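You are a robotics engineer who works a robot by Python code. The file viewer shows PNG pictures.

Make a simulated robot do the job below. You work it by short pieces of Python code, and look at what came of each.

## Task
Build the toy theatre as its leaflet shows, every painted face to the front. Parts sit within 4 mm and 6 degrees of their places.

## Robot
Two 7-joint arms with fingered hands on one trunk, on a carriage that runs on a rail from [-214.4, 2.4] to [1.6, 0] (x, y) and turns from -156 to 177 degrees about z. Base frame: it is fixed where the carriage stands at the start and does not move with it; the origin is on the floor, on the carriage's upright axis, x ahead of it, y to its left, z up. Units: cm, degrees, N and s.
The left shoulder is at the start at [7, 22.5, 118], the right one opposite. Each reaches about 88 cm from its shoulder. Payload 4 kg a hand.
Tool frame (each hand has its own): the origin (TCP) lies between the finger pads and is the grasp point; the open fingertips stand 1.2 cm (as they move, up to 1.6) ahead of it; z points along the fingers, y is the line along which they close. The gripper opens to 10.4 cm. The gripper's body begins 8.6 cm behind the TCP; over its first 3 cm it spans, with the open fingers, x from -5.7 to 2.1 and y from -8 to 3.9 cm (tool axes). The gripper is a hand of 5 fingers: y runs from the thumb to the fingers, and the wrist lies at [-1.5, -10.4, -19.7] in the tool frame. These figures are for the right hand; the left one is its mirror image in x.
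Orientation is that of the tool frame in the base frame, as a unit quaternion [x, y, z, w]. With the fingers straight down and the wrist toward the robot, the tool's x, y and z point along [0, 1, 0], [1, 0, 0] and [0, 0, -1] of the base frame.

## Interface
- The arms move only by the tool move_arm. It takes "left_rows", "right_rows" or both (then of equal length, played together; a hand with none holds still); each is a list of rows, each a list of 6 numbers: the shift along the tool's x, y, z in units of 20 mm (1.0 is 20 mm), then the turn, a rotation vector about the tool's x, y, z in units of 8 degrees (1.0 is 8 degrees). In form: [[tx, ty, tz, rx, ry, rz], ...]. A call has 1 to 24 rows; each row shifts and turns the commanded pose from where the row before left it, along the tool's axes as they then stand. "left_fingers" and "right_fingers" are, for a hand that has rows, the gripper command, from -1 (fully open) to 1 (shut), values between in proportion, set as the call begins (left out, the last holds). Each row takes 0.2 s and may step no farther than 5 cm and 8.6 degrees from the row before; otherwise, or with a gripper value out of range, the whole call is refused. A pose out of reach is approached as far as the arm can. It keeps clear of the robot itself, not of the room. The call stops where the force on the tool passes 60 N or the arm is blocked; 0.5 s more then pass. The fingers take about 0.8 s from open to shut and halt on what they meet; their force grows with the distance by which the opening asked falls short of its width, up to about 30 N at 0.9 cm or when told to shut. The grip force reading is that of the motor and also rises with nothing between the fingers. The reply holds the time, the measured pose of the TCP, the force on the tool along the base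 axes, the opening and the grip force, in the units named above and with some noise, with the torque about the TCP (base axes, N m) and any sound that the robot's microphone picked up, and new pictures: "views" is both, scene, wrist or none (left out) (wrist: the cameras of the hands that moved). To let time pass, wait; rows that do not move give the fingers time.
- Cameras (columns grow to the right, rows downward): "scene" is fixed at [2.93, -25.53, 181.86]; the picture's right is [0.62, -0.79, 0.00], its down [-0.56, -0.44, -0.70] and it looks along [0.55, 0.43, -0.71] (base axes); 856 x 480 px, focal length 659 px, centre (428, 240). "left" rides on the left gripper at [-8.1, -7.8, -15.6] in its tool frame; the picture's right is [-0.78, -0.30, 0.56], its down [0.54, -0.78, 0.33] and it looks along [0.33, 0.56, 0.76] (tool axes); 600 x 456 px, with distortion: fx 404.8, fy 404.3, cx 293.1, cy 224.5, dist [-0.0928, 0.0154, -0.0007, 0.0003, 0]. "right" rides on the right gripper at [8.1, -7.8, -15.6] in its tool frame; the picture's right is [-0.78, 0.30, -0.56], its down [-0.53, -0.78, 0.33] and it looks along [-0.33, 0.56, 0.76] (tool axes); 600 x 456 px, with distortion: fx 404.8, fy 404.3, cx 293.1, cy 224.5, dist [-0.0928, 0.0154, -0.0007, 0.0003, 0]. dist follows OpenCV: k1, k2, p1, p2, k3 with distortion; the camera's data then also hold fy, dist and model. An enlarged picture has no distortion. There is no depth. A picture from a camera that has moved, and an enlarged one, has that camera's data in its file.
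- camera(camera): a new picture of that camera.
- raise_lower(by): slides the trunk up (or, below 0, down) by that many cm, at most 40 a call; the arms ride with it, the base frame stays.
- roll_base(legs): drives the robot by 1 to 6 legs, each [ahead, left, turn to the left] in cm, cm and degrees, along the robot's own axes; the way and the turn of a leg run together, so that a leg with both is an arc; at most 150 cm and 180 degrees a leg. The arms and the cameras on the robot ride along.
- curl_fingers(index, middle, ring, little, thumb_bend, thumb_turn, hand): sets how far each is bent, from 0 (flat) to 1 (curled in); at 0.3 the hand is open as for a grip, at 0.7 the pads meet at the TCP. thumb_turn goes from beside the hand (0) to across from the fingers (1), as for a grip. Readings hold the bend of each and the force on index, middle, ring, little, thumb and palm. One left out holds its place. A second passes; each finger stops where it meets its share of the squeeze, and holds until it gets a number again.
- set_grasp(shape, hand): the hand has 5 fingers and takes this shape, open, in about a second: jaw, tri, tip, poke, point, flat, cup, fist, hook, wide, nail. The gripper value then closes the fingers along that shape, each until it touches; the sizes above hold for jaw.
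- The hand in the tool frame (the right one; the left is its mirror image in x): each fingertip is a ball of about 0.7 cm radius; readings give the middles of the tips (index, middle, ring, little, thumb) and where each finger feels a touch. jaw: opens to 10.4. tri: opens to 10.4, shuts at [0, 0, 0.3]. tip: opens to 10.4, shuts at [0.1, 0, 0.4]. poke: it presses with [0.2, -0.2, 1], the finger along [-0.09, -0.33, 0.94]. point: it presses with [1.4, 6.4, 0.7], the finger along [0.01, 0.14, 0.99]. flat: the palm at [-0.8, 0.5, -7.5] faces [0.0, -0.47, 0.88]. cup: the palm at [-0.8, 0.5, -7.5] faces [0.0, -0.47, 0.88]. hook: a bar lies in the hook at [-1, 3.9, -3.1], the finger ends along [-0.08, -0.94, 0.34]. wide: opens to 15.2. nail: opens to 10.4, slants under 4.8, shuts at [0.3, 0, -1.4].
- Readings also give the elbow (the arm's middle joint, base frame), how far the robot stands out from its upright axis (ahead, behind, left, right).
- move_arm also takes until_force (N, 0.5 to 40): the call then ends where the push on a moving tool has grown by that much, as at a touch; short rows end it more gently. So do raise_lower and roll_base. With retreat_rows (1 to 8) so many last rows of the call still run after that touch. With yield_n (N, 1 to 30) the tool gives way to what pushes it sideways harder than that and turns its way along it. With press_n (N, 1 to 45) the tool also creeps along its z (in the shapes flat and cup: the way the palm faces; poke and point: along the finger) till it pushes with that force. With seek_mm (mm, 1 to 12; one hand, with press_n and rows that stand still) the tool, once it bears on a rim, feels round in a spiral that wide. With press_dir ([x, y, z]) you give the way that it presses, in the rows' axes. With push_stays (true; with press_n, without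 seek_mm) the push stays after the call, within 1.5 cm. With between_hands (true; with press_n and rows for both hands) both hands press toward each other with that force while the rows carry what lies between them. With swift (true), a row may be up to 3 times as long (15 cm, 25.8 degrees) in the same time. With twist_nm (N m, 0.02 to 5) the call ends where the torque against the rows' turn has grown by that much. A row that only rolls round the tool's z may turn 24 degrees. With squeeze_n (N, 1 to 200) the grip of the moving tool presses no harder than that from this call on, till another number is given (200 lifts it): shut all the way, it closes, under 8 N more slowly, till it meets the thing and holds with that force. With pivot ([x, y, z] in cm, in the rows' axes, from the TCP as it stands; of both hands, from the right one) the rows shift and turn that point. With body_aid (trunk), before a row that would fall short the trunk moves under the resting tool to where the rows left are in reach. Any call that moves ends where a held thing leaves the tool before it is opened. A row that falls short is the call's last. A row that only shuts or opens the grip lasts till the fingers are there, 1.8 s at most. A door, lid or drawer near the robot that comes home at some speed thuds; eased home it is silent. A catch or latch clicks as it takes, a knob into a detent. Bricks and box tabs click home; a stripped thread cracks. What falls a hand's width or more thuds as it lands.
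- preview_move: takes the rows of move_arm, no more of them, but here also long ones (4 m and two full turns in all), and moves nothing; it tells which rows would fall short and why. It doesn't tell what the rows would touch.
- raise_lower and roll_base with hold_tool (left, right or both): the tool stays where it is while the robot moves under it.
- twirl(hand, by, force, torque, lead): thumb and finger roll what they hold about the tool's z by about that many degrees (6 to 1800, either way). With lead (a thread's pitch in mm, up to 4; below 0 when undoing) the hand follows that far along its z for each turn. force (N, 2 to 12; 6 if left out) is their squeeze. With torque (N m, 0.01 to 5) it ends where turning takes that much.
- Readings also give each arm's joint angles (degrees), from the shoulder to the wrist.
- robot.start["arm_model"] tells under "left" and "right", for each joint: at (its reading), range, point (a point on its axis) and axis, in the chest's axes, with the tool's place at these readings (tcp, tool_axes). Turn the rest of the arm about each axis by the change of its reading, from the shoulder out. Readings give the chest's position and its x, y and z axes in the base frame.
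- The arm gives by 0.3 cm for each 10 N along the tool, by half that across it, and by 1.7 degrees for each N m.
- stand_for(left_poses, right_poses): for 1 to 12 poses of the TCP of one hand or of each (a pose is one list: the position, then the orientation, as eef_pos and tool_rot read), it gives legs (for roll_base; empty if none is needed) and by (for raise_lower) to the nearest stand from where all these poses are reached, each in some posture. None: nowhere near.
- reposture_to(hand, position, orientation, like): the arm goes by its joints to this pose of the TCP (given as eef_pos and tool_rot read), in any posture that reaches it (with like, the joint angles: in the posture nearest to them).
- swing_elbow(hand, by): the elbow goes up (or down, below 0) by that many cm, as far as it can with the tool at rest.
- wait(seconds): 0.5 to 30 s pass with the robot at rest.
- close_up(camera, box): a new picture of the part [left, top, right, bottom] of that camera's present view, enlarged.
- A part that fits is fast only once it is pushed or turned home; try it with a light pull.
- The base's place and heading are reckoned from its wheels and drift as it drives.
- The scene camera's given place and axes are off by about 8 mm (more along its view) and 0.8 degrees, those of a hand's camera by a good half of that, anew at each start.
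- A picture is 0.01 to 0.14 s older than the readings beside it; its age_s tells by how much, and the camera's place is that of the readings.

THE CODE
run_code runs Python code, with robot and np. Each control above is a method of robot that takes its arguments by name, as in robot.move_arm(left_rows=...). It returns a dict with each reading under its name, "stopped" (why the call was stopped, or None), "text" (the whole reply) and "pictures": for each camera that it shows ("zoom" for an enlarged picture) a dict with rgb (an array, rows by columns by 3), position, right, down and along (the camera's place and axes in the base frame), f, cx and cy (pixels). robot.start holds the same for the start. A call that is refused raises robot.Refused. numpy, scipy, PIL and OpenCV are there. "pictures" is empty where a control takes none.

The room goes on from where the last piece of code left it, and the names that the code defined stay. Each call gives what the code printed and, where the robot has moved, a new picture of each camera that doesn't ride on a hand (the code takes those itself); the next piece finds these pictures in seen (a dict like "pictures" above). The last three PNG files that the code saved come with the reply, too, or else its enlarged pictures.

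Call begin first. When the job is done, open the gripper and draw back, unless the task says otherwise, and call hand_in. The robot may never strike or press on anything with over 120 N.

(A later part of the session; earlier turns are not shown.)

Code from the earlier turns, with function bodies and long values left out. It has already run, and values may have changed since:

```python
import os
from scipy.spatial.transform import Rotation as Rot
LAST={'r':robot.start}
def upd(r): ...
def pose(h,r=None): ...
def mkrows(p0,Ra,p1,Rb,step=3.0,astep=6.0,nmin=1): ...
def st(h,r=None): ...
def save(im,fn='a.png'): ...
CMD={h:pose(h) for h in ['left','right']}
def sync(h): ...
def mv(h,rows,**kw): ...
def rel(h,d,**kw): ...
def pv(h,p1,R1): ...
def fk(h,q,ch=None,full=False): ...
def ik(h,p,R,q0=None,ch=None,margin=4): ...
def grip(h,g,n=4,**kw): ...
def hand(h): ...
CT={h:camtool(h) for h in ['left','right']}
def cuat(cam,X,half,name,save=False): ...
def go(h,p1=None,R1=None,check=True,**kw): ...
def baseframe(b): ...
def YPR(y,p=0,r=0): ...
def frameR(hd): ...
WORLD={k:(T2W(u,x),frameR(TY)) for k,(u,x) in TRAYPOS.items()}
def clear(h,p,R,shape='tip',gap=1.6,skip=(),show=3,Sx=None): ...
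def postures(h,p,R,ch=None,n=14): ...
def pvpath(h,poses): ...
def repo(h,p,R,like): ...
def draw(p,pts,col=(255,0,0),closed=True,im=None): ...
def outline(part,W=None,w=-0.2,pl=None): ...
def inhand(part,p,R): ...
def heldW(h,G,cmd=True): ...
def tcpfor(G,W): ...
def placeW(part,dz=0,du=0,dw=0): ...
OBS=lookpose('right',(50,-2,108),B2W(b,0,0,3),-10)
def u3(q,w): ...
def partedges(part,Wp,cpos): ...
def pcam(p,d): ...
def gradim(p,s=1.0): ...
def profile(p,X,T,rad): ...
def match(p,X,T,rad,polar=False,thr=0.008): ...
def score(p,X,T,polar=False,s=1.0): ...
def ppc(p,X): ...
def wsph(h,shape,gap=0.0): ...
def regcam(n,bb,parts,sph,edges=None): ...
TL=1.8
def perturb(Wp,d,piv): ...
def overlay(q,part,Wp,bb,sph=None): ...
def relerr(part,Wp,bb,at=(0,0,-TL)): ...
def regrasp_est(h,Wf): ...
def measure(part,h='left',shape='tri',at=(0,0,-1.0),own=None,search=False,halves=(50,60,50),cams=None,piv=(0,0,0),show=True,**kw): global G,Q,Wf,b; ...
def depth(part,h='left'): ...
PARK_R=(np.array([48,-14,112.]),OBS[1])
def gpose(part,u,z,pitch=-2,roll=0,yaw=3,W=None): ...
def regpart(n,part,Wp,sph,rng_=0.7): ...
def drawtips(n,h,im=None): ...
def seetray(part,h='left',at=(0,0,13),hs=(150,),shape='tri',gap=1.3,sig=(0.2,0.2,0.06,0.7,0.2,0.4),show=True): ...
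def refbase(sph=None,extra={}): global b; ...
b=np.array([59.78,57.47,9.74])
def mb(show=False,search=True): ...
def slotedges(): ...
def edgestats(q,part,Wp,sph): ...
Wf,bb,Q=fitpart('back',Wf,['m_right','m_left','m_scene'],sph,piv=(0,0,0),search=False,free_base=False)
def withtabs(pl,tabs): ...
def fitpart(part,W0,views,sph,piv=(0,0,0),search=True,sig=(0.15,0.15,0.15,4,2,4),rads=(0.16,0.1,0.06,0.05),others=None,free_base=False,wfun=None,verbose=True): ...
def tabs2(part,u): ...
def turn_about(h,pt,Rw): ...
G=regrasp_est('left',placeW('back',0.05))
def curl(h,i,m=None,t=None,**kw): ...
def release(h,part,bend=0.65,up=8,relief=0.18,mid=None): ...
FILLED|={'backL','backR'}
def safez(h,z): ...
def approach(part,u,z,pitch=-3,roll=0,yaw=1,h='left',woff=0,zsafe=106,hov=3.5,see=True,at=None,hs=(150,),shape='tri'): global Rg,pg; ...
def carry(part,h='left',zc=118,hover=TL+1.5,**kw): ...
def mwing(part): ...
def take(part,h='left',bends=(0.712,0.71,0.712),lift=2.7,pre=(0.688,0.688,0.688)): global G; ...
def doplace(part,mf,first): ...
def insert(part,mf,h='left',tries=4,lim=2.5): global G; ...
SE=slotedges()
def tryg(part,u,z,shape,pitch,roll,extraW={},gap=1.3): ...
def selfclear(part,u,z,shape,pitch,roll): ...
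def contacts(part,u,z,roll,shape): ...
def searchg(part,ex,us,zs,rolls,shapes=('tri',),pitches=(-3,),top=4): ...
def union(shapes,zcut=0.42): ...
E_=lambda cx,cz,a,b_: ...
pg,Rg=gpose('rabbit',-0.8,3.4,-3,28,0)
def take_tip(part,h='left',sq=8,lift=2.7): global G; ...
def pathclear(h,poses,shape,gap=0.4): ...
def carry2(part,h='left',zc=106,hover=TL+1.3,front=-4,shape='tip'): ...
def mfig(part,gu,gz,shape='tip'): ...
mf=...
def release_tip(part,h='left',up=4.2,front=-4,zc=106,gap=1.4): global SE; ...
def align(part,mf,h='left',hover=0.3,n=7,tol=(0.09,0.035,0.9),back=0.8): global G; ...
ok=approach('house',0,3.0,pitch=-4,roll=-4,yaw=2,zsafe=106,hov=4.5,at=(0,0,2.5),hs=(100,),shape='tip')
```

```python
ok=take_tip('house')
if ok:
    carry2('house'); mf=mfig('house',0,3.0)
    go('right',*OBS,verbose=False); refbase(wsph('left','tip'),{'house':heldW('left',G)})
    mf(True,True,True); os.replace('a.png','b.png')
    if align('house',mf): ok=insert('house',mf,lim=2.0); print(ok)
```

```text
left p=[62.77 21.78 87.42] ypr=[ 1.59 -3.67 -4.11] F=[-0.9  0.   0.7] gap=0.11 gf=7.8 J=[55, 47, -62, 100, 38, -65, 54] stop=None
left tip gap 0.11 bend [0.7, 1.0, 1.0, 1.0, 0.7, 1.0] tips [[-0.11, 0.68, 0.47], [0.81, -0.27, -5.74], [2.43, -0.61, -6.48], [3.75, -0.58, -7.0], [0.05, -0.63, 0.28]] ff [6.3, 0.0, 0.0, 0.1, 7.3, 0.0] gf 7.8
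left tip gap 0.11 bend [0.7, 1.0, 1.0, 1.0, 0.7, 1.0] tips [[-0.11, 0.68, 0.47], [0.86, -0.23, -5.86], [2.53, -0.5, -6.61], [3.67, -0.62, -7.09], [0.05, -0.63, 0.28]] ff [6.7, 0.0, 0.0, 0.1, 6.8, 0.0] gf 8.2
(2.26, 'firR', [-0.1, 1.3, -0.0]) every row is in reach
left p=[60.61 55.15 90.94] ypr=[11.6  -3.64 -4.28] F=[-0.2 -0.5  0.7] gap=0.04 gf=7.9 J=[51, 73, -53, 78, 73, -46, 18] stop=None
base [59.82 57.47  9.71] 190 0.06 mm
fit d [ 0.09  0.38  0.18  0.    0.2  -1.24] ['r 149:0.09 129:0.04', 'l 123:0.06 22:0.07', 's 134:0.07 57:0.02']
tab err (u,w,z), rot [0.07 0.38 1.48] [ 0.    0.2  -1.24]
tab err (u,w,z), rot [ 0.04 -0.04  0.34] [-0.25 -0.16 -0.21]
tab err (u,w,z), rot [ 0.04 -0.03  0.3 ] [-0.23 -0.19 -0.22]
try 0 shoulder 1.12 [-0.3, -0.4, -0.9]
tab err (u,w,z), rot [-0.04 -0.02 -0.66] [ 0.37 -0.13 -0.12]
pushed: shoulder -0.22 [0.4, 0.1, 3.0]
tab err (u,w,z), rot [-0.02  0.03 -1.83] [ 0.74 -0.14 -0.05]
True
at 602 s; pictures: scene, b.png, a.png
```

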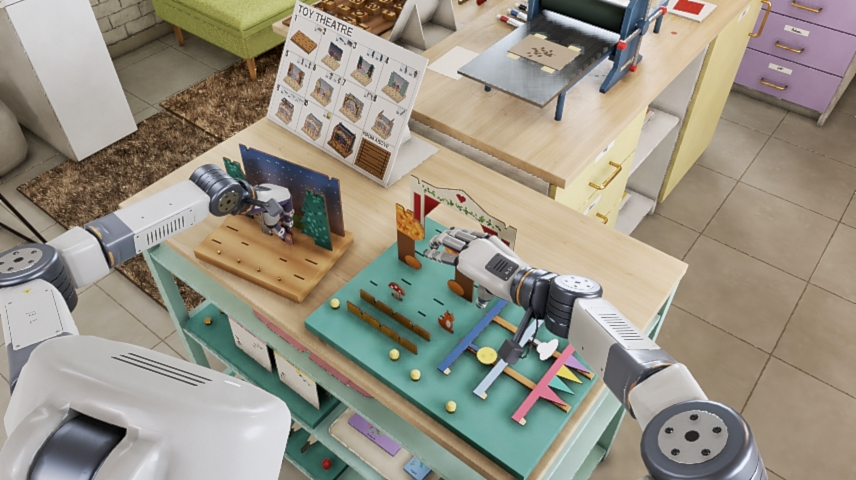

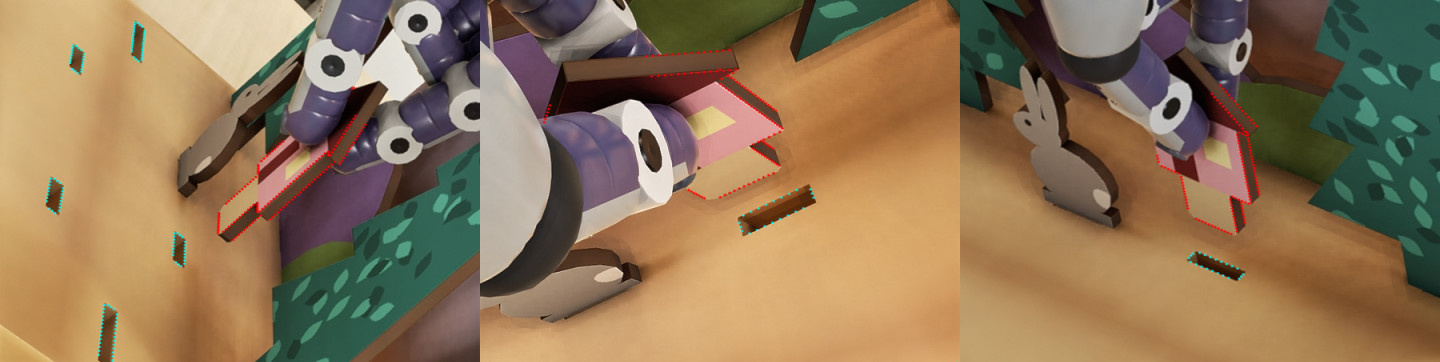

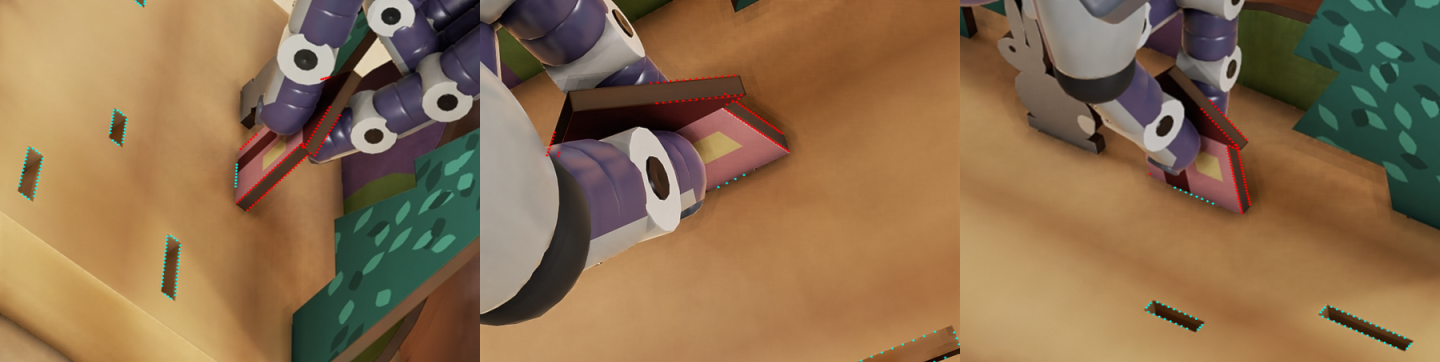

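```python
release_tip('house')
go('right',*PARK_R,verbose=False)
print(tryg('treeL',0.6,13.2,'tip',-3,0,gap=1.5),selfclear('treeL',0.6,13.2,'tip',-3,0))
ok=approach('treeL',0.6,13.2,pitch=-3,roll=0,yaw=2,zsafe=106,hov=4,at=(0,0,12),hs=(150,),shape='tip'); print(ok); os.replace('a.png','b.png')
def mwing(part,gu):
    def mf(search=False,show=False,big=False): measure(part,shape='tip',own=(0,0,0),at=(0,0,2),search=search,piv=(gu,0,13.2),halves=(70,80,70),sig=(0.2,0.2,0.2,3,3,4) if big else (0.1,0.1,0.12,1.2,1.2,2),show=show,verbose=big)
    return mf
if ok and take_tip('treeL',sq=10):
    carry('treeL'); mf=mwing('treeL',0.6)
    go('right',*OBS,verbose=False); refbase(wsph('left','tip'),{'treeL':heldW('left',G)})
    mf(True,True,True)
```

```text
(1.15, 'house', [0.0, 1.4, 0.4])
((3.71, 'pros'), (0.84, 'firL', [-0.4, 2.9, -1.7]), 96.87) 0.87
fit d [ 0.07 -0.02 -0.    0.08  0.02  0.02] ['l 72:0.03']
treeL shift at grip [-0.15 -0.21 -0.  ]
left p=[70.83 31.36 97.55] ypr=[ 1.14 -2.59 -0.19] F=[-0.6  0.4 -0.2] gap=1.39 gf=0.0 J=[66, 44, -53, 79, 50, -70, 29] stop=None
[0.0, 0.1, 0.1, 0.0, 0.1, 0.0]
True
left p=[70.85 31.35 97.57] ypr=[ 1.14 -2.59 -0.19] F=[-0.3 -0.2  0.2] gap=0.0 gf=10.3 J=[66, 44, -53, 79, 50, -70, 29] stop=None
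left tip gap 0.0 bend [0.69, 1.0, 1.0, 1.0, 0.7, 1.0] tips [[-0.31, 0.67, 0.52], [0.95, -0.3, -5.91], [2.46, -0.48, -6.47], [3.73, -0.63, -6.97], [-0.1, -0.84, 0.3]] ff [10.4, 0.0, 0.0, 0.1, 10.4, 0.0] gf 10.3
left tip gap 0.0 bend [0.68, 1.0, 1.0, 1.0, 0.7, 1.0] tips [[-0.14, 0.65, 0.41], [0.95, -0.3, -5.91], [2.52, -0.36, -6.56], [3.73, -0.63, -6.97], [-0.01, -0.82, 0.3]] ff [10.3, 0.0, 0.0, 0.0, 10.3, 0.1] gf 10.2
left p=[ 56.25  66.49 101.21] ypr=[11.61 -2.52 -0.01] F=[ 0.  -0.3  0. ] gap=0.0 gf=10.3 J=[53, 77, -37, 66, 78, -63, -4] stop=None
base [59.82 57.47  9.71] 168 0.06 mm
fit d [-0.01  0.35  0.16 -3.02  0.44 -3.58] ['r 142:0.11 94:0.06', 'l 86:0.02 26:0.12', 's 103:0.07 84:0.05']
tab err (u,w,z), rot [-0.15 -0.4   1.69] [-3.02  0.44 -3.58]
at 635 s; pictures: scene, b.png, a.png
```

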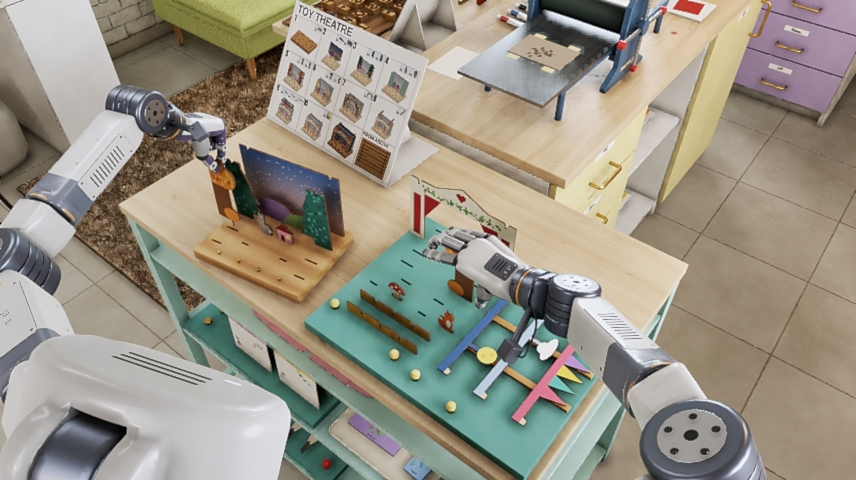

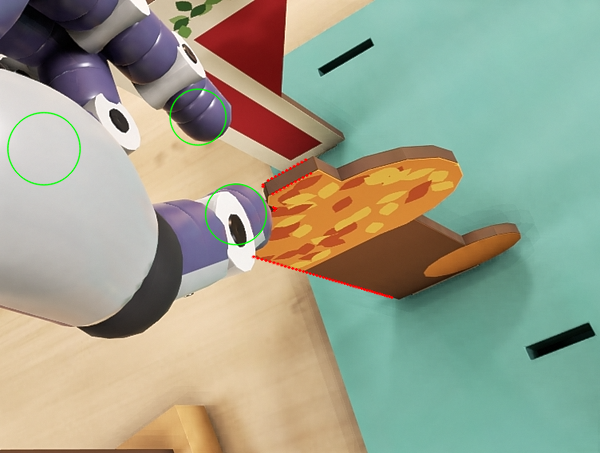

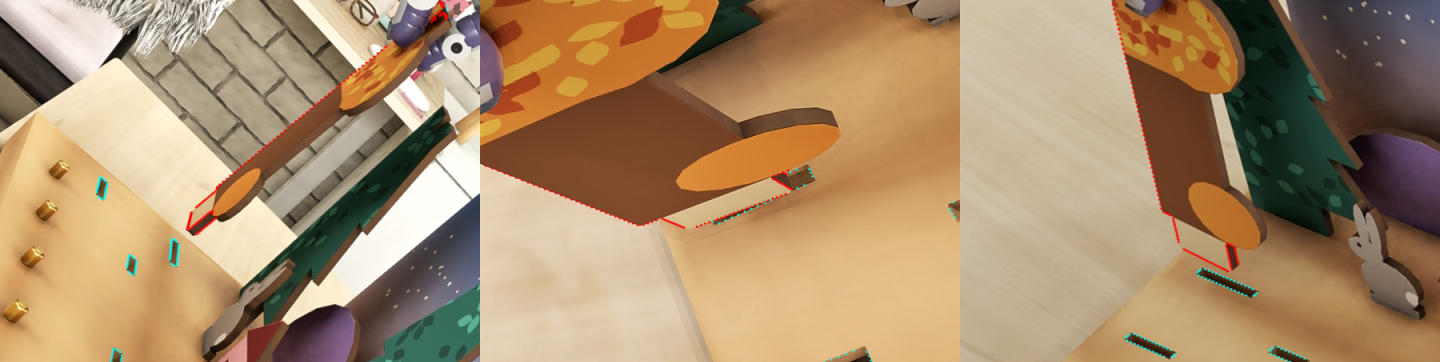

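```python
def release_top(part,h='left',up=10,gap=1.4,slots=None):
    global SE
    rel(h,[0,0,0.18],verbose=False); grip(h,gap,5); WORLD[part]=placeW(part)
    r=rel(h,[0,0,3],step=0.7,until_force=2.5,verbose=False); assert not r['stopped']
    rel(h,[0,0,up-3],verbose=False); FILLED.update(slots or [part]); SE=slotedges()
go('left',*tcpfor(G,placeW('treeL',TL+1.3)),step=0.4,astep=1.5,verbose=False); mf(True)
ok=align('treeL',mf) and insert('treeL',mf,lim=2.0); print(ok)
if ok: release_top('treeL'); go('right',*PARK_R,verbose=False)
```

```text
tab err (u,w,z), rot [ 0.03 -0.06  1.34] [ 0.03 -0.23  0.02]
tab err (u,w,z), rot [ 0.09 -0.02  0.29] [-0.01 -0.31  0.03]
try 0 shoulder 1.17 [0.0, 0.4, 0.6]
tab err (u,w,z), rot [ 0.04  0.03 -0.57] [-0.09  0.13 -0.04]
pushed: shoulder -0.09 [0.5, 0.2, 2.7]
tab err (u,w,z), rot [ 0.04  0.02 -1.82] [-0.   -0.16  0.15]
True
at 650 s; pictures: scene, a.png
```

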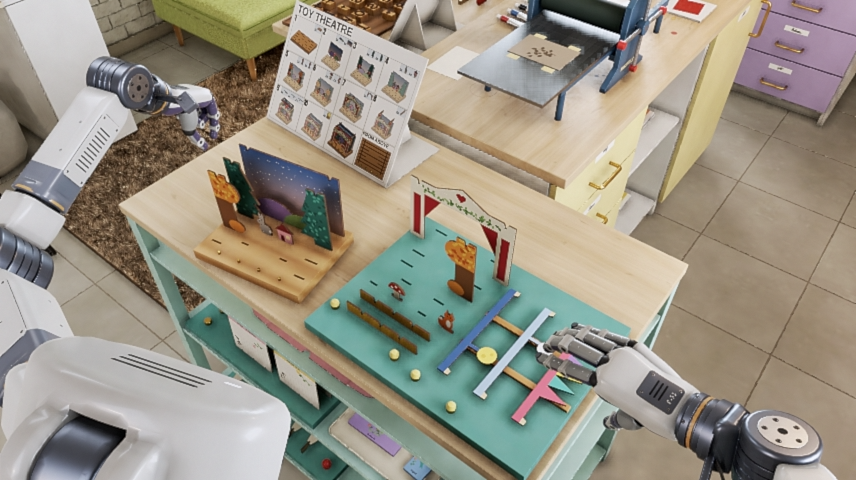

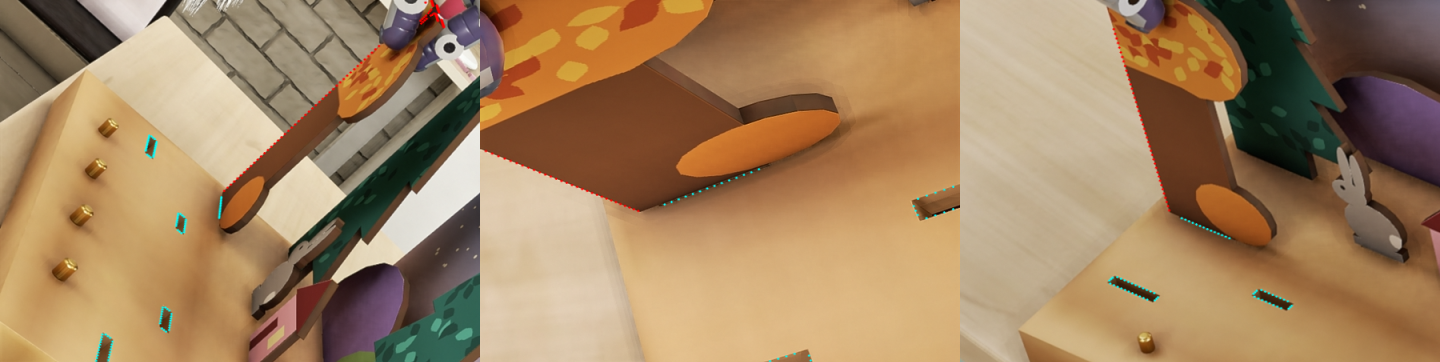

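```python
ok=approach('treeR',-0.6,13.2,pitch=-4,roll=0,yaw=3,zsafe=107,hov=4,at=(0,0,12),hs=(150,),shape='tip'); print(ok)
if ok and take_tip('treeR',sq=10):
    carry('treeR'); mf=mwing('treeR',-0.6)
    go('right',*OBS,verbose=False); refbase(wsph('left','tip'),{'treeR':heldW('left',G)})
    mf(True,True,True); os.replace('a.png','b.png')
    go('left',*tcpfor(G,placeW('treeR',TL+1.3)),step=0.4,astep=1.5,verbose=False); mf(True)
    ok=align('treeR',mf) and insert('treeR',mf,lim=2.0); print(ok)
    if ok: release_top('treeR'); go('right',*PARK_R,verbose=False)
    os.remove('b.png')
```

```text
fit d [ 0.04 -0.04  0.   -0.01  0.02  0.02] ['l 174:0.06']
treeR shift at grip [-0.13 -0.24  0.  ]
left p=[70.82 18.6  97.65] ypr=[ 2.35 -3.97 -0.  ] F=[-0.1  0.8  0.5] gap=1.47 gf=0.0 J=[67, 31, -56, 83, 39, -78, 43] stop=None
[0.0, 0.1, 0.1, 0.1, 0.0, 0.1]
True
left p=[70.82 18.6  97.65] ypr=[ 2.35 -3.97 -0.  ] F=[ 0.5  0.7 -0.2] gap=0.0 gf=10.5 J=[67, 31, -56, 83, 39, -78, 43] stop=None
left tip gap 0.0 bend [0.69, 1.0, 1.0, 1.0, 0.7, 1.0] tips [[-0.07, 0.8, 0.4], [0.89, -0.33, -5.71], [2.46, -0.48, -6.47], [3.7, -0.6, -7.08], [-0.03, -0.69, 0.3]] ff [9.9, 0.1, 0.0, 0.0, 10.0, 0.0] gf 10.5
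left tip gap 0.0 bend [0.69, 1.0, 1.0, 1.0, 0.7, 1.0] tips [[-0.07, 0.8, 0.4], [0.89, -0.33, -5.71], [2.46, -0.48, -6.47], [3.7, -0.6, -7.08], [-0.03, -0.69, 0.3]] ff [10.1, 0.0, 0.0, 0.0, 10.0, 0.0] gf 9.7
left p=[ 59.68  47.81 101.27] ypr=[12.27 -3.92  0.07] F=[ 0.4  0.5 -1.3] gap=0.0 gf=10.0 J=[54, 72, -41, 95, 60, -69, 31] stop=None
base [59.82 57.47  9.72] 134 0.06 mm
fit d [ 0.05  0.55  0.06 -0.53  0.13 -0.7 ] ['r 166:0.09 112:0.04', 'l 133:0.06 59:0.10', 's 161:0.06 106:0.05']
tab err (u,w,z), rot [0.02 0.4  1.55] [-0.53  0.13 -0.71]
tab err (u,w,z), rot [0.   0.02 1.36] [ 0.05 -0.07  0.15]
tab err (u,w,z), rot [0.15 0.02 0.28] [ 0.13 -0.38  1.22]
tab err (u,w,z), rot [-0.03  0.    0.29] [-0.06  0.1   0.04]
try 0 shoulder 1.13 [0.2, -0.2, 0.0]
tab err (u,w,z), rot [-0.    0.   -0.57] [-0.11  0.05 -0.03]
pushed: shoulder -0.11 [0.0, 1.0, 2.4]
tab err (u,w,z), rot [-0.05 -0.01 -1.8 ] [ 0.3   0.04 -0.14]
True
at 690 s; pictures: scene, a.png
```

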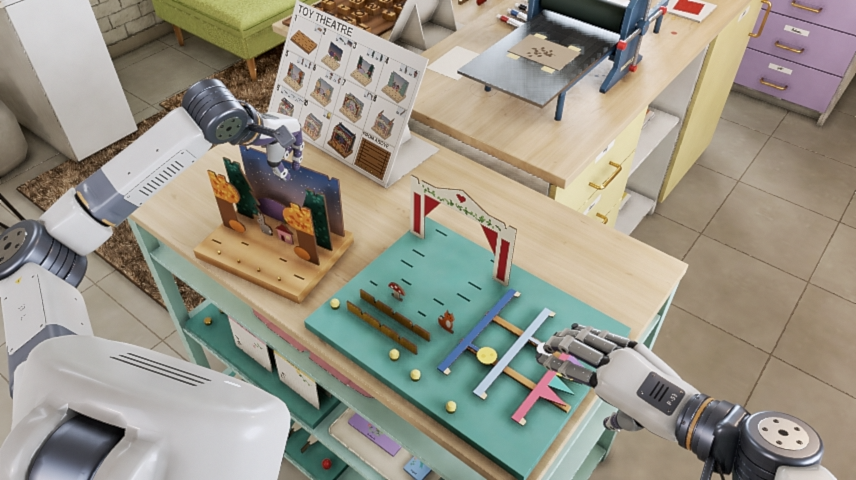

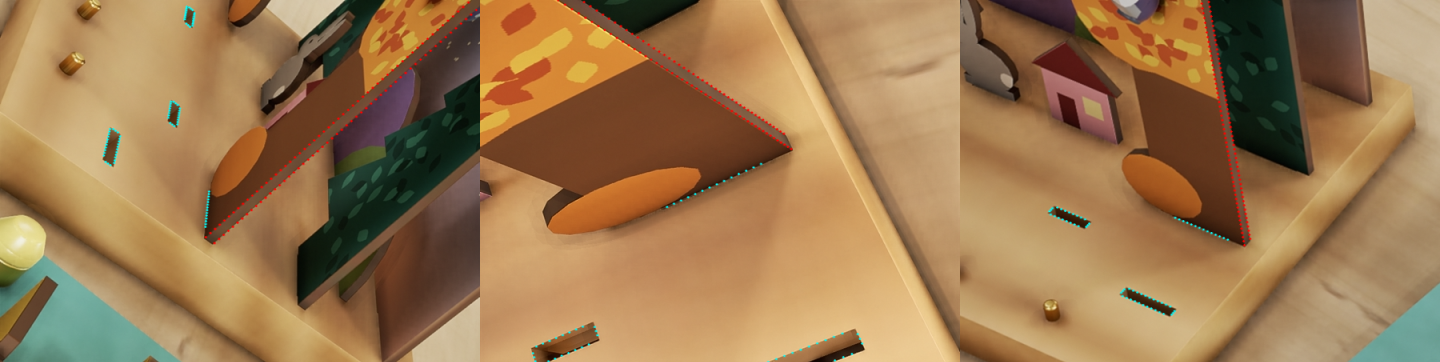

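```python
print('fox first')
searchg('fox',{},np.arange(0,0.7,0.2),np.arange(2.8,4.3,0.3),[30,38,45,52],shapes=('tip',),pitches=(-4,),top=3)
searchg('mush',{'fox':placeW('fox')},np.arange(-0.9,0.3,0.3),[2.9,3.2],[-30,-25,-20,-15],shapes=('tip',),pitches=(-4,),top=3)
print('mush first')
searchg('fox',{'mush':placeW('mush')},np.arange(0,0.7,0.2),np.arange(2.8,4.3,0.3),[30,38,45,52],shapes=('tip',),pitches=(-4,),top=3)
searchg('mush',{},np.arange(-0.9,0.3,0.3),[2.9,3.2],[-30,-25,-20,-15],shapes=('tip',),pitches=(-4,),top=3)
for part,u,z,roll in [('fox',0.4,3.7,42),('mush',-0.3,3.2,-22)]:
    for W_ in (WORLD[part],placeW(part)):
        p,R=gpose(part,u,z,-4,roll,3,W=W_); q,e=ik('left',p,R,[60,60,-60,90,35,-60,35]); print(part,q.round(),round(e,2),fk('left',q,full=True)[2][[3,5]].round(),(p+R.apply(CT['left'][1])).round())
```

```text
fox first
fox 0.94 tip 0.6 4.0 -4 45 margin 0.74 (2.49, 'rail2') (0.94, 'rabbit') 1.45
fox 0.92 tip 0.4 4.0 -4 45 margin 0.83 (2.4, 'rail2') (0.92, 'rabbit') 1.31
fox 0.88 tip 0.4 3.7 -4 45 margin 0.59 (2.26, 'rail2') (0.9, 'rabbit') 1.1
mush 0.97 tip -0.9 2.9 -4 -15 margin 0.65 (1.49, 'rail2') (0.97, 'treeR') 1.96
mush 0.95 tip -0.6 2.9 -4 -20 margin 0.65 (1.48, 'rail2') (0.95, 'treeR') 1.8
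mush 0.9 tip -0.6 3.2 -4 -20 margin 0.7 (1.64, 'rail2') (0.9, 'treeR') 2.06
mush first
fox 0.94 tip 0.6 4.0 -4 45 margin 0.74 (2.49, 'rail2') (0.94, 'rabbit') 1.45
fox 0.92 tip 0.4 4.0 -4 45 margin 0.83 (2.4, 'rail2') (0.92, 'rabbit') 1.31
fox 0.88 tip 0.4 3.7 -4 45 margin 0.59 (2.26, 'rail2') (0.9, 'rabbit') 1.1
mush 0.97 tip -0.9 2.9 -4 -15 margin 0.65 (1.49, 'rail2') (0.97, 'treeR') 1.96
mush 0.95 tip -0.6 2.9 -4 -20 margin 0.65 (1.48, 'rail2') (0.95, 'treeR') 1.8
mush 0.9 tip -0.6 3.2 -4 -20 margin 0.7 (1.64, 'rail2') (0.9, 'treeR') 2.06
fox [  64.   20.  -81.   88.    9. -102.   47.] 0.0 [[ 36.  32. 104.]
 [ 51.   3. 103.]] [54. -1. 94.]
fox [ 50.  76. -68.  95.  18. -63.  39.] 0.0 [[ 15.  55. 112.]
 [ 45.  47. 103.]] [49. 44. 94.]
mush [ 48.  58. -55.  94.  61. -45.  43.] 0.0 [[ 22.  50. 106.]
 [ 51.  36. 105.]] [ 54.  26. 104.]
mush [ 39.  81. -54.  82. 101. -32.  10.] 0.0 [[ 12.  56. 114.]
 [ 43.  58. 105.]] [ 48.  49. 105.]
at 690 s; pictures: none, as the robot has not moved
```

```python
PARK2=(np.array([46,-28,116.]),OBS[1]); go('right',*PARK2)
pg,Rg=gpose('fox',0.4,3.9,-4,43,3)
safez('left',108); print(pvpath('left',[(np.array([56,32,108.]),Rg),(np.r_[pg[:2],104],Rg),(pg,Rg)]))
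go('left',[56,32,108],Rg)
ok=approach('fox',0.4,3.9,pitch=-4,roll=43,yaw=3,zsafe=102,hov=4,at=(0,0,2.5),hs=(100,),shape='tip'); print(ok,LAST['r']['left_elbow'])
cuat('left',pg,80,'t'); save(drawtips('t','left',draw('t',outline('fox'))),'a.png')
```

```text
Traceback (most recent call last):
  File "code96", line 2, in <module>
    PARK2=(np.array([46,-28,116.]),OBS[1]); go('right',*PARK2)
                                            ~~^^^^^^^^^^^^^^^^
  File "code23", line 7, in go
    if 'every row is in reach' not in t[0]: raise Short(t[0])
                                            ^^^^^^^^^^^^^^^^^
Short: right hand would fall short: row 1, 2, 3, 4 (row 1: joint 3, 5 at its end (1 is at the shoulder); short by 3.5 cm and 0.0 degrees; another posture of the arm reaches the last pose; with body_aid the robot looks for a place from which the rows are in reach)
at 690 s; pictures: scene
```

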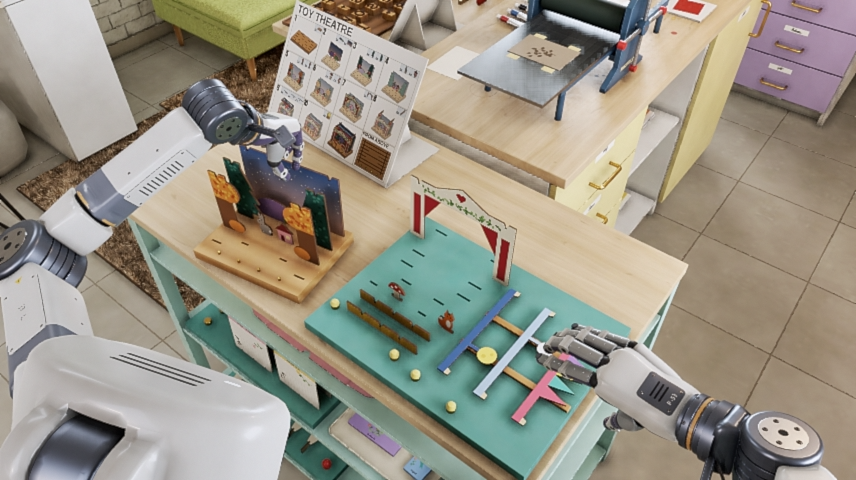

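```python
for cand in [([50,-28,116],YPR(55,-30,0)),([52,-28,116],YPR(40,-30,10)),([52,-30,116],YPR(20,-20,0))]:
    t=pv('right',np.array(cand[0],float),cand[1]); print(t)
    if 'every' in t[0]: PARK2=(np.array(cand[0],float),cand[1]); break
go('right',*PARK2)
pg,Rg=gpose('fox',0.4,3.9,-4,43,3)
safez('left',108); print(pvpath('left',[(np.array([56,32,108.]),Rg),(np.r_[pg[:2],104],Rg),(pg,Rg)]))
go('left',[56,32,108],Rg)
ok=approach('fox',0.4,3.9,pitch=-4,roll=43,yaw=3,zsafe=102,hov=4,at=(0,0,2.5),hs=(100,),shape='tip'); print(ok,LAST['r']['left_elbow'])
cuat('left',pg,80,'t'); save(drawtips('t','left',draw('t',outline('fox'))),'a.png')
```

```text
['right hand would fall short: row 1, 2, 3, 4, 5 (row 1: joint 3, 5 at its end (1 is at the shoulder); short by 2.7 cm and 6.0 degrees; another posture of the arm reaches the last pose; with body_aid the robot looks for a place from which the rows are in reach)']
['right hand would fall short: row 1, 2, 3, 4, 5, 6 (row 1: joint 3, 5 at its end (1 is at the shoulder); short by 2.2 cm and 7.0 degrees; another posture of the arm reaches the last pose; with body_aid the robot looks for a place from which the rows are in reach)']
['right hand would fall short: row 1, 2, 3, 4, 5, 6, 7, 8, 9 (row 1: joint 3, 5 at its end (1 is at the shoulder); short by 1.7 cm and 7.0 degrees; another posture of the arm reaches the last pose; with body_aid the robot looks for a place from which the rows are in reach)']
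Traceback (most recent call last):
  File "code97", line 5, in <module>
    go('right',*PARK2)
    ~~^^^^^^^^^^^^^^^^
  File "code23", line 7, in go
    if 'every row is in reach' not in t[0]: raise Short(t[0])
                                            ^^^^^^^^^^^^^^^^^
Short: right hand would fall short: row 1, 2, 3, 4 (row 1: joint 3, 5 at its end (1 is at the shoulder); short by 3.5 cm and 0.0 degrees; another posture of the arm reaches the last pose; with body_aid the robot looks for a place from which the rows are in reach)
at 690 s; pictures: scene
```

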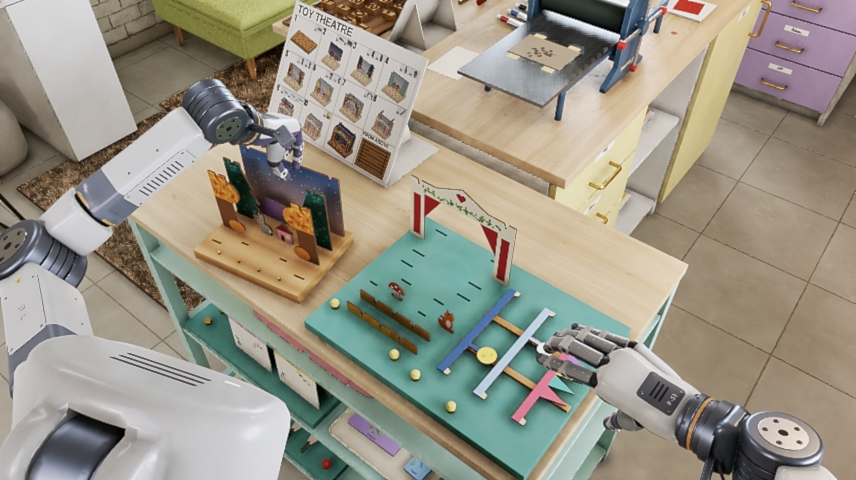

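```python
PARK2=(np.array([48,-28,116.]),OBS[1])
for nm,P_ in (('obs',OBS),('park',PARK2)):
    for c_,q,el in postures('right',*P_,n=20)[:4]: print(nm,round(c_,3),q.round(),el)
```

```text
obs 0.017 [ 79.  19. -84.  75. -39.  32. 102.] [ 39.19 -32.02 112.05]
obs 0.02 [ 59.  11. -49.  75.  99. -52. -61.] [ 36.53 -27.48 101.81]
obs 0.025 [ 65.  15. -60.  75. -69.  44. 116.] [ 37.59 -29.74 104.88]
obs 0.185 [ 104.   13. -126.   75. -141.  -32. -129.] [ 39.86 -28.59 124.97]
park 0.019 [ 81.  77. -67.  95. -22.  72.  99.] [ 16.21 -55.38 117.45]
park 0.035 [-27. 114.  20.  95.   8.  69.  73.] [ 15.17 -53.4  130.14]
park 0.082 [ 43.  56.  -6.  95. 130. -88. -59.] [ 21.49 -50.67 105.39]
park 0.208 [ -22.  129.    1.   95. -153.  -74. -123.] [ 16.7  -49.09 137.22]
at 690 s; pictures: none, as the robot has not moved
```

```python
repo('right',*PARK2,[81,77,-67,95,-22,72,99]); print(pv('right',*OBS))
pg,Rg=gpose('fox',0.4,3.9,-4,43,3)
safez('left',108); print(pvpath('left',[(np.array([56,32,108.]),Rg),(np.r_[pg[:2],104],Rg),(pg,Rg)]))
go('left',[56,32,108],Rg)
ok=approach('fox',0.4,3.9,pitch=-4,roll=43,yaw=3,zsafe=102,hov=4,at=(0,0,2.5),hs=(100,),shape='tip'); print(ok,LAST['r']['left_elbow'])
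cuat('left',pg,80,'t'); save(drawtips('t','left',draw('t',outline('fox'))),'a.png')
```

```text
right p=[ 48.06 -27.92 116.13] ypr=[ 95.77 -36.71 -14.76] F=[-0.1  0.   1.1] gap=10.41 gf=0.0 J=[93, 78, -80, 94, -19, 72, 97] stop=None
['every row is in reach']
OFF by 0.62 0.3 0]]
left p=[ 59.17  47.84 107.76] ypr=[12.01 -4.19  0.29] F=[-0.4 -0.4  0.2] gap=1.46 gf=0.1 J=[66, 71, -42, 94, 63, -79, 28] stop=None
every row is in reach
left p=[ 55.9   32.18 108.22] ypr=[-1.07 -5.15 43.05] F=[-0.7 -0.2  0.4] gap=1.46 gf=0.1 J=[76, 49, -63, 118, 27, -113, 28] stop=None
fit d [-0.01  0.02 -0.    0.25 -0.    0.02] ['l 48:0.12']
fox shift at grip [-0.15  0.03 -0.  ]
left p=[62.47 15.36 88.4 ] ypr=[-1.18 -5.46 42.75] F=[-0.1  0.8  0.7] gap=1.46 gf=0.0 J=[64, 20, -81, 90, 9, -104, 46] stop=None
[0.0, 0.0, 0.0, 0.1, 0.0, 0.0]
True [36.74, 32.24, 103.73]
at 704 s; pictures: scene, a.png
```

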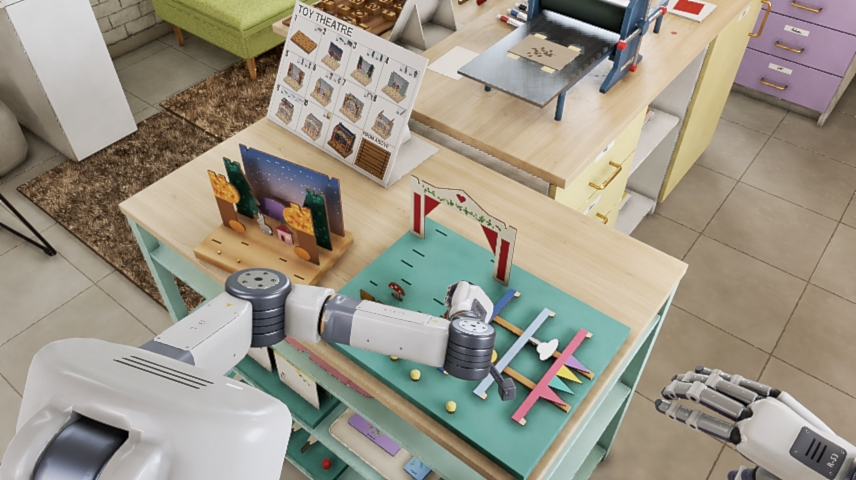

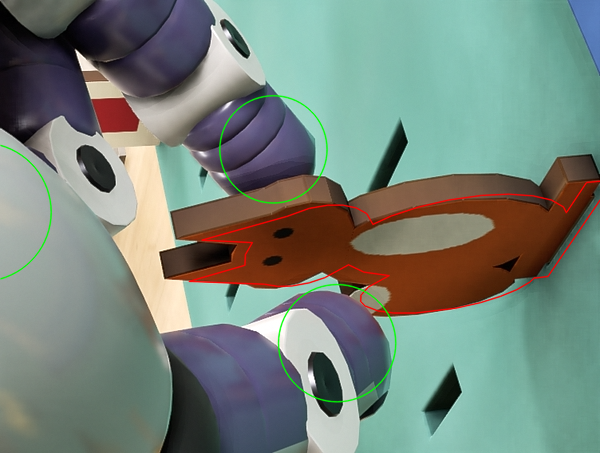

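```python
def resync(h,n=1):
    ps=[];Rs=[]
    upd(robot.wait(seconds=0.5)); p,R=pose(h); d=p-CMD[h][0]; a=np.degrees((CMD[h][1].inv()*R).magnitude())
    if np.linalg.norm(d)>0.2 or a>0.45: print('resync',h,d,round(a,2)); sync(h)
def carry2(part,h='left',zc=99,hover=TL+1.3,front=-4,shape='tip',via=(49,36)):
    p1,R1=tcpfor(G,placeW(part,hover)); p2=tcpfor(G,placeW(part,hover+1.5,dw=front))[0]
    P_=[(np.r_[CMD[h][0][:2],zc],CMD[h][1]),(np.r_[via,zc],R1),(np.r_[p2[:2],zc-3],R1),(p2,R1),(p1,R1)]
    c=pathclear(h,P_,shape); t=pvpath(h,P_); print(c,t); assert c[0]>0.25 and 'every' in t
    for p,R in P_[:-1]: go(h,p,R,step=2,astep=4,verbose=False)
    resync(h)
    go(h,p1,R1,step=0.7,until_force=3)
ok=take_tip('fox')
if ok:
    carry2('fox'); mf=mfig('fox',0.4,3.9); print(LAST['r']['left_elbow'])
    go('right',*OBS); refbase(wsph('left','tip'),{'fox':heldW('left',G)})
    mf(True,True,True)
```

```text
left p=[62.52 15.37 88.38] ypr=[-1.18 -5.46 42.75] F=[ 0.8  0.4 -0.1] gap=0.02 gf=7.6 J=[64, 20, -81, 90, 9, -104, 46] stop=None
left tip gap 0.02 bend [0.68, 1.0, 1.0, 1.0, 0.69, 1.0] tips [[-0.04, 0.62, 0.5], [0.97, -0.33, -5.78], [2.49, -0.6, -6.38], [3.58, -0.53, -6.98], [0.05, -0.81, 0.29]] ff [8.4, 0.0, 0.0, 0.0, 6.5, 0.1] gf 7.6
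left tip gap 0.02 bend [0.68, 1.0, 1.0, 1.0, 0.69, 1.0] tips [[-0.1, 0.51, 0.39], [0.92, -0.18, -5.84], [2.55, -0.36, -6.49], [3.7, -0.66, -7.02], [0.05, -0.81, 0.29]] ff [7.7, 0.1, 0.0, 0.0, 7.7, 0.1] gf 7.7
(0.93, 'treeL', [2.7, 2.3, -3.7]) every row is in reach
resync left [-0.01 -0.02  0.18] 0.64
left p=[54.48 60.97 91.66] ypr=[ 9.38 -4.57 42.99] F=[0.3 0.1 0.4] gap=0.02 gf=7.9 J=[70, 78, -86, 98, 23, -65, 39] stop=None
[15.26, 55.54, 114.57]
right p=[ 60.97  13.37 102.15] ypr=[ 95.76 -36.45 -14.85] F=[0.1 0.5 0.3] gap=10.41 gf=0.1 J=[83, 19, -89, 74, -32, 31, 98] stop=None
base [59.8  57.48  9.78] 28 0.03 mm
fit d [-0.07 -0.05 -0.11 -5.1  -3.3   1.03] ['r 99:0.14 50:0.05', 'l 101:0.08 29:0.06', 's']
tab err (u,w,z), rot [ 0.27 -0.55  1.2 ] [-5.1  -3.3   0.97]
at 723 s; pictures: scene, a.png
```

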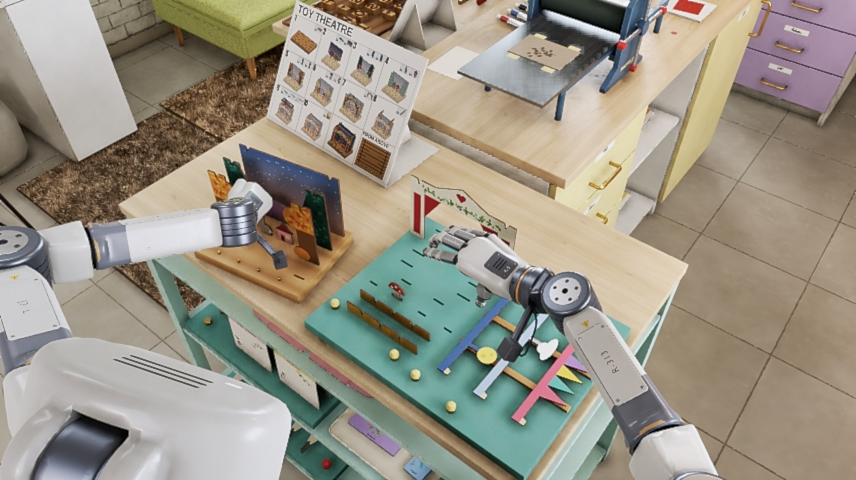

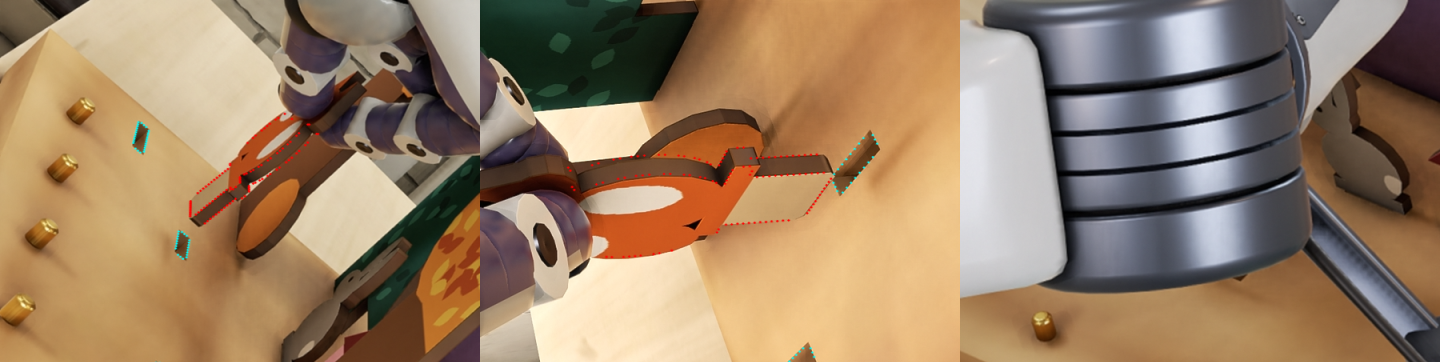

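```python
b=np.array([59.82,57.47,9.71])
p1,R1=tcpfor(G,placeW('fox',TL+0.3)); print(clear('left',p1,R1,'tip',0.4),clear('left',p1-[0,0,2.1],R1,'tip',1.4))
go('left',*tcpfor(G,placeW('fox',TL+1.1)),step=0.4,astep=1.5,until_force=3); mf(True)
ok=align('fox',mf) and insert('fox',mf,lim=2.0); print(ok)
```

```text
([(1.31, 'treeR', [-0.7, 2.2, -8.9]), (1.4, 'treeL', [2.7, 2.3, -3.7]), (1.86, 'rabbit', [-0.3, 2.1, -0.9])], 89.68) ([(0.98, 'rabbit', [-0.4, 2.8, -1.7]), (1.27, 'treeR', [-0.7, 2.2, -8.9]), (1.6, 'treeL', [4.4, 1.7, -4.8])], 87.5)
left p=[54.51 60.79 91.61] ypr=[ 8.06 -9.9  46.34] F=[-0.4 -0.3 -0.2] gap=0.02 gf=7.7 J=[67, 79, -87, 100, 13, -65, 46] stop=None
tab err (u,w,z), rot [0.13 0.03 1.15] [ 0.36 -0.69  0.02]
tab err (u,w,z), rot [-0.07 -0.07  0.24] [-0.09  0.63 -0.17]
tab err (u,w,z), rot [-0.05 -0.06  0.28] [-0.1   0.69 -0.17]
tab err (u,w,z), rot [ 0.03 -0.22  0.32] [-2.25  0.42  1.13]
tab err (u,w,z), rot [ 0.03 -0.    0.27] [-0.18  0.02  0.23]
try 0 shoulder 1.09 [-0.1, -1.0, 0.5]
tab err (u,w,z), rot [-0.04  0.03 -0.49] [-0.09  0.55  0.27]
pushed: shoulder 0.05 [-0.1, 1.8, 4.1]
tab err (u,w,z), rot [-0.09  0.03 -1.72] [0.8  0.2  0.16]
True
at 736 s; pictures: scene, a.png
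```

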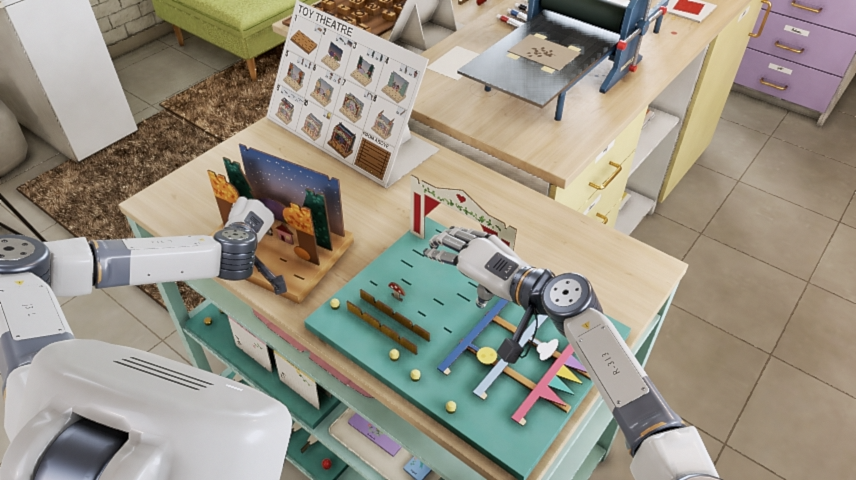

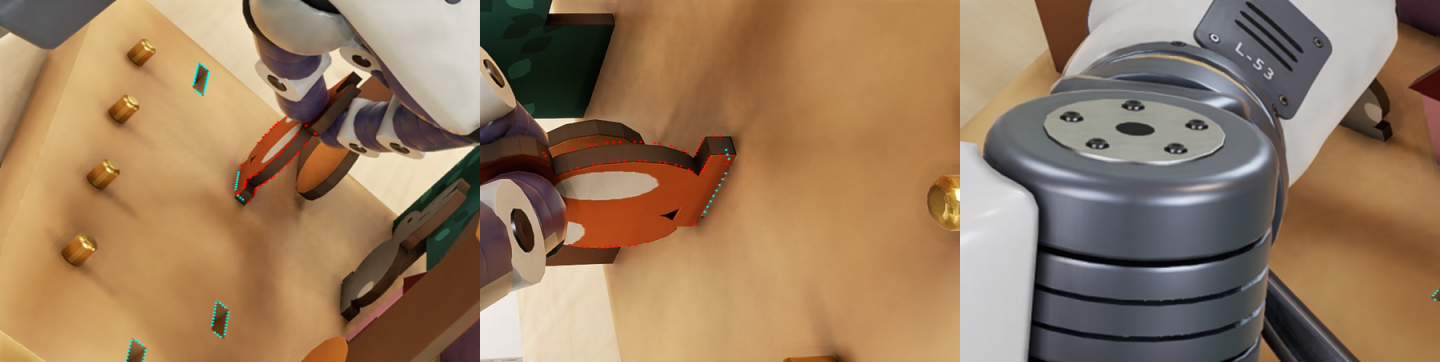

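```python
p,R=CMD['left']; print([clear('left',p+[0,0,dz],R,'tip',1.4,show=1)[0][0][:2] for dz in (1,2,3,3.4)])
release_tip('fox',up=3.2,front=-5.5,zc=97)
go('right',*PARK_R,verbose=False)
pg,Rg=gpose('mush',-0.6,3.0,-4,-19,2)
P_=[(np.array([47,48,102.]),YPR(8,-6,15)),(np.array([54,33,102.]),Rg),(np.r_[pg[:2],100],Rg)]; print(pathclear('left',P_,'tip',1.4),pvpath('left',P_+[(pg,Rg)]))
for p,R in P_[:2]: go('left',p,R,verbose=False)
resync('left')
ok=approach('mush',-0.6,3.0,pitch=-4,roll=-19,yaw=2,zsafe=99,hov=3.5,at=(0,0,2.5),hs=(100,),shape='tip'); print(ok,LAST['r']['left_elbow'])
cuat('left',pg,80,'t'); save(drawtips('t','left',draw('t',outline('mush'))),'a.png')
```

```text
[(1.16, 'rabbit'), (1.41, 'rabbit'), (1.42, 'treeL'), (1.49, 'treeL')]
(0.99, 'fox', [0.0, -1.4, 0.3])
(5.13, 'treeL', [-0.3, 2.6, -0.9]) every row is in reach
fit d [-0.02 -0.01 -0.    0.09 -0.02  0.02] ['l 72:0.07']
mush shift at grip [-0.04 -0.19 -0.  ]
left p=[62.82 28.46 87.17] ypr=[  2.66  -3.09 -19.05] F=[-1.1  0.4 -0.1] gap=1.23 gf=0.1 J=[61, 61, -73, 94, 61, -40, 49] stop=None
[0.1, 0.0, 0.0, 0.0, 0.1, 0.1]
True [23.03, 51.26, 109.21]
at 754 s; pictures: scene, a.png
```

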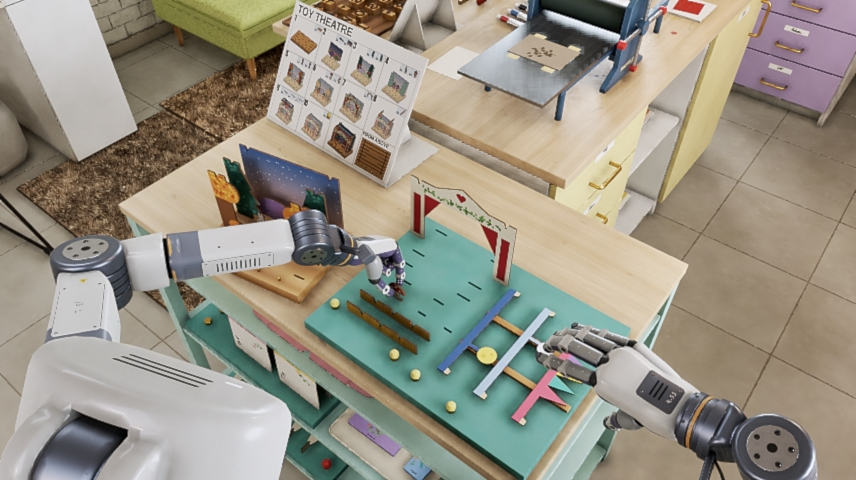

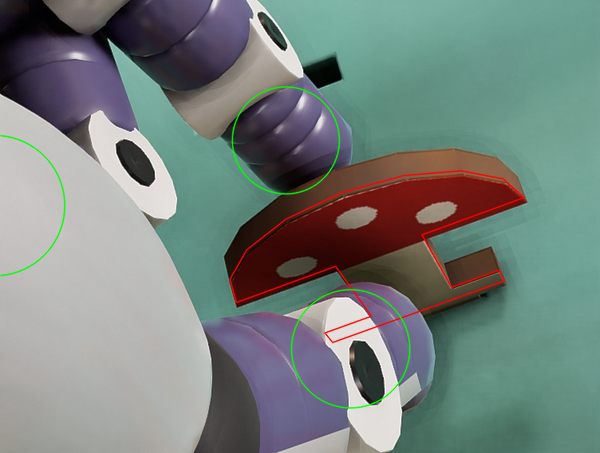

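```python
ok=take_tip('mush')
if ok:
    carry2('mush',zc=98,via=(49,36)); mf=mfig('mush',-0.6,3.0)
    go('right',*OBS,verbose=False)
    mf(True,True,True); os.replace('a.png','b.png')
    p1,R1=tcpfor(G,placeW('mush',TL+1.1)); print(clear('left',p1,R1,'tip',0.4,show=2),clear('left',p1-[0,0,2.9],R1,'tip',1.4,show=2))
    go('left',p1,R1,step=0.4,astep=1.5,until_force=3); mf(True)
    ok=align('mush',mf) and insert('mush',mf,lim=2.0); print(ok)
```

```text
left p=[62.83 28.46 87.2 ] ypr=[  2.66  -3.09 -19.05] F=[0.7 0.7 0. ] gap=0.0 gf=8.3 J=[61, 61, -73, 94, 61, -40, 49] stop=None
left tip gap 0.0 bend [0.7, 0.99, 1.0, 1.0, 0.69, 1.0] tips [[-0.1, 0.54, 0.44], [0.84, -0.38, -5.57], [2.4, -0.78, -6.44], [3.62, -0.67, -6.92], [-0.04, -0.9, 0.27]] ff [7.5, 0.1, 0.1, 0.1, 7.3, 0.0] gf 8.3
left tip gap 0.0 bend [0.7, 1.0, 1.0, 1.0, 0.69, 1.0] tips [[-0.1, 0.54, 0.44], [0.81, -0.22, -5.86], [2.53, -0.52, -6.47], [3.63, -0.64, -7.01], [-0.04, -0.9, 0.27]] ff [7.4, 0.0, 0.0, 0.0, 7.4, 0.1] gf 8.0
(0.98, 'treeR', [-0.7, 2.9, -3.4]) every row is in reach
resync left [-0.22  0.02 -0.14] 0.37
left p=[56.19 52.54 90.82] ypr=[ 13.17  -2.93 -18.86] F=[ 0.1 -0.2  0.6] gap=0.0 gf=8.0 J=[57, 84, -69, 85, 98, -35, 14] stop=None
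fit d [ 0.05 -0.02  0.45  0.69 -0.34 -1.18] ['r 160:0.09 71:0.07', 'l 127:0.07 22:0.10', 's 160:0.10 35:0.02']
tab err (u,w,z), rot [0.08 0.03 1.76] [ 0.69 -0.34 -1.18]
([(1.38, 'treeL', [4.8, 2.2, -8.7]), (1.38, 'treeR', [-0.7, 2.9, -3.4])], 89.15) ([(0.92, 'house', [-0.4, 2.8, -1.7]), (1.22, 'treeL', [4.1, 2.2, -8.9])], 86.23)
left p=[56.16 52.76 90.13] ypr=[ 13.96  -2.22 -18.89] F=[0.  0.  0.7] gap=0.0 gf=8.4 J=[59, 83, -73, 84, 97, -34, 15] stop=None
tab err (u,w,z), rot [-0.04 -0.05  1.05] [ 0.   -0.04 -0.16]
tab err (u,w,z), rot [0.04 0.   0.32] [-0.21 -0.2  -0.25]
try 0 shoulder 1.42 [0.2, 0.5, 0.6]
tab err (u,w,z), rot [-0.01  0.03 -0.45] [ 0.29  0.33 -1.13]
pushed: shoulder -0.06 [-0.1, 0.2, 4.7]
tab err (u,w,z), rot [-0.04  0.08 -1.74] [0.34 0.44 0.18]
True
at 777 s; pictures: scene, b.png, a.png
```

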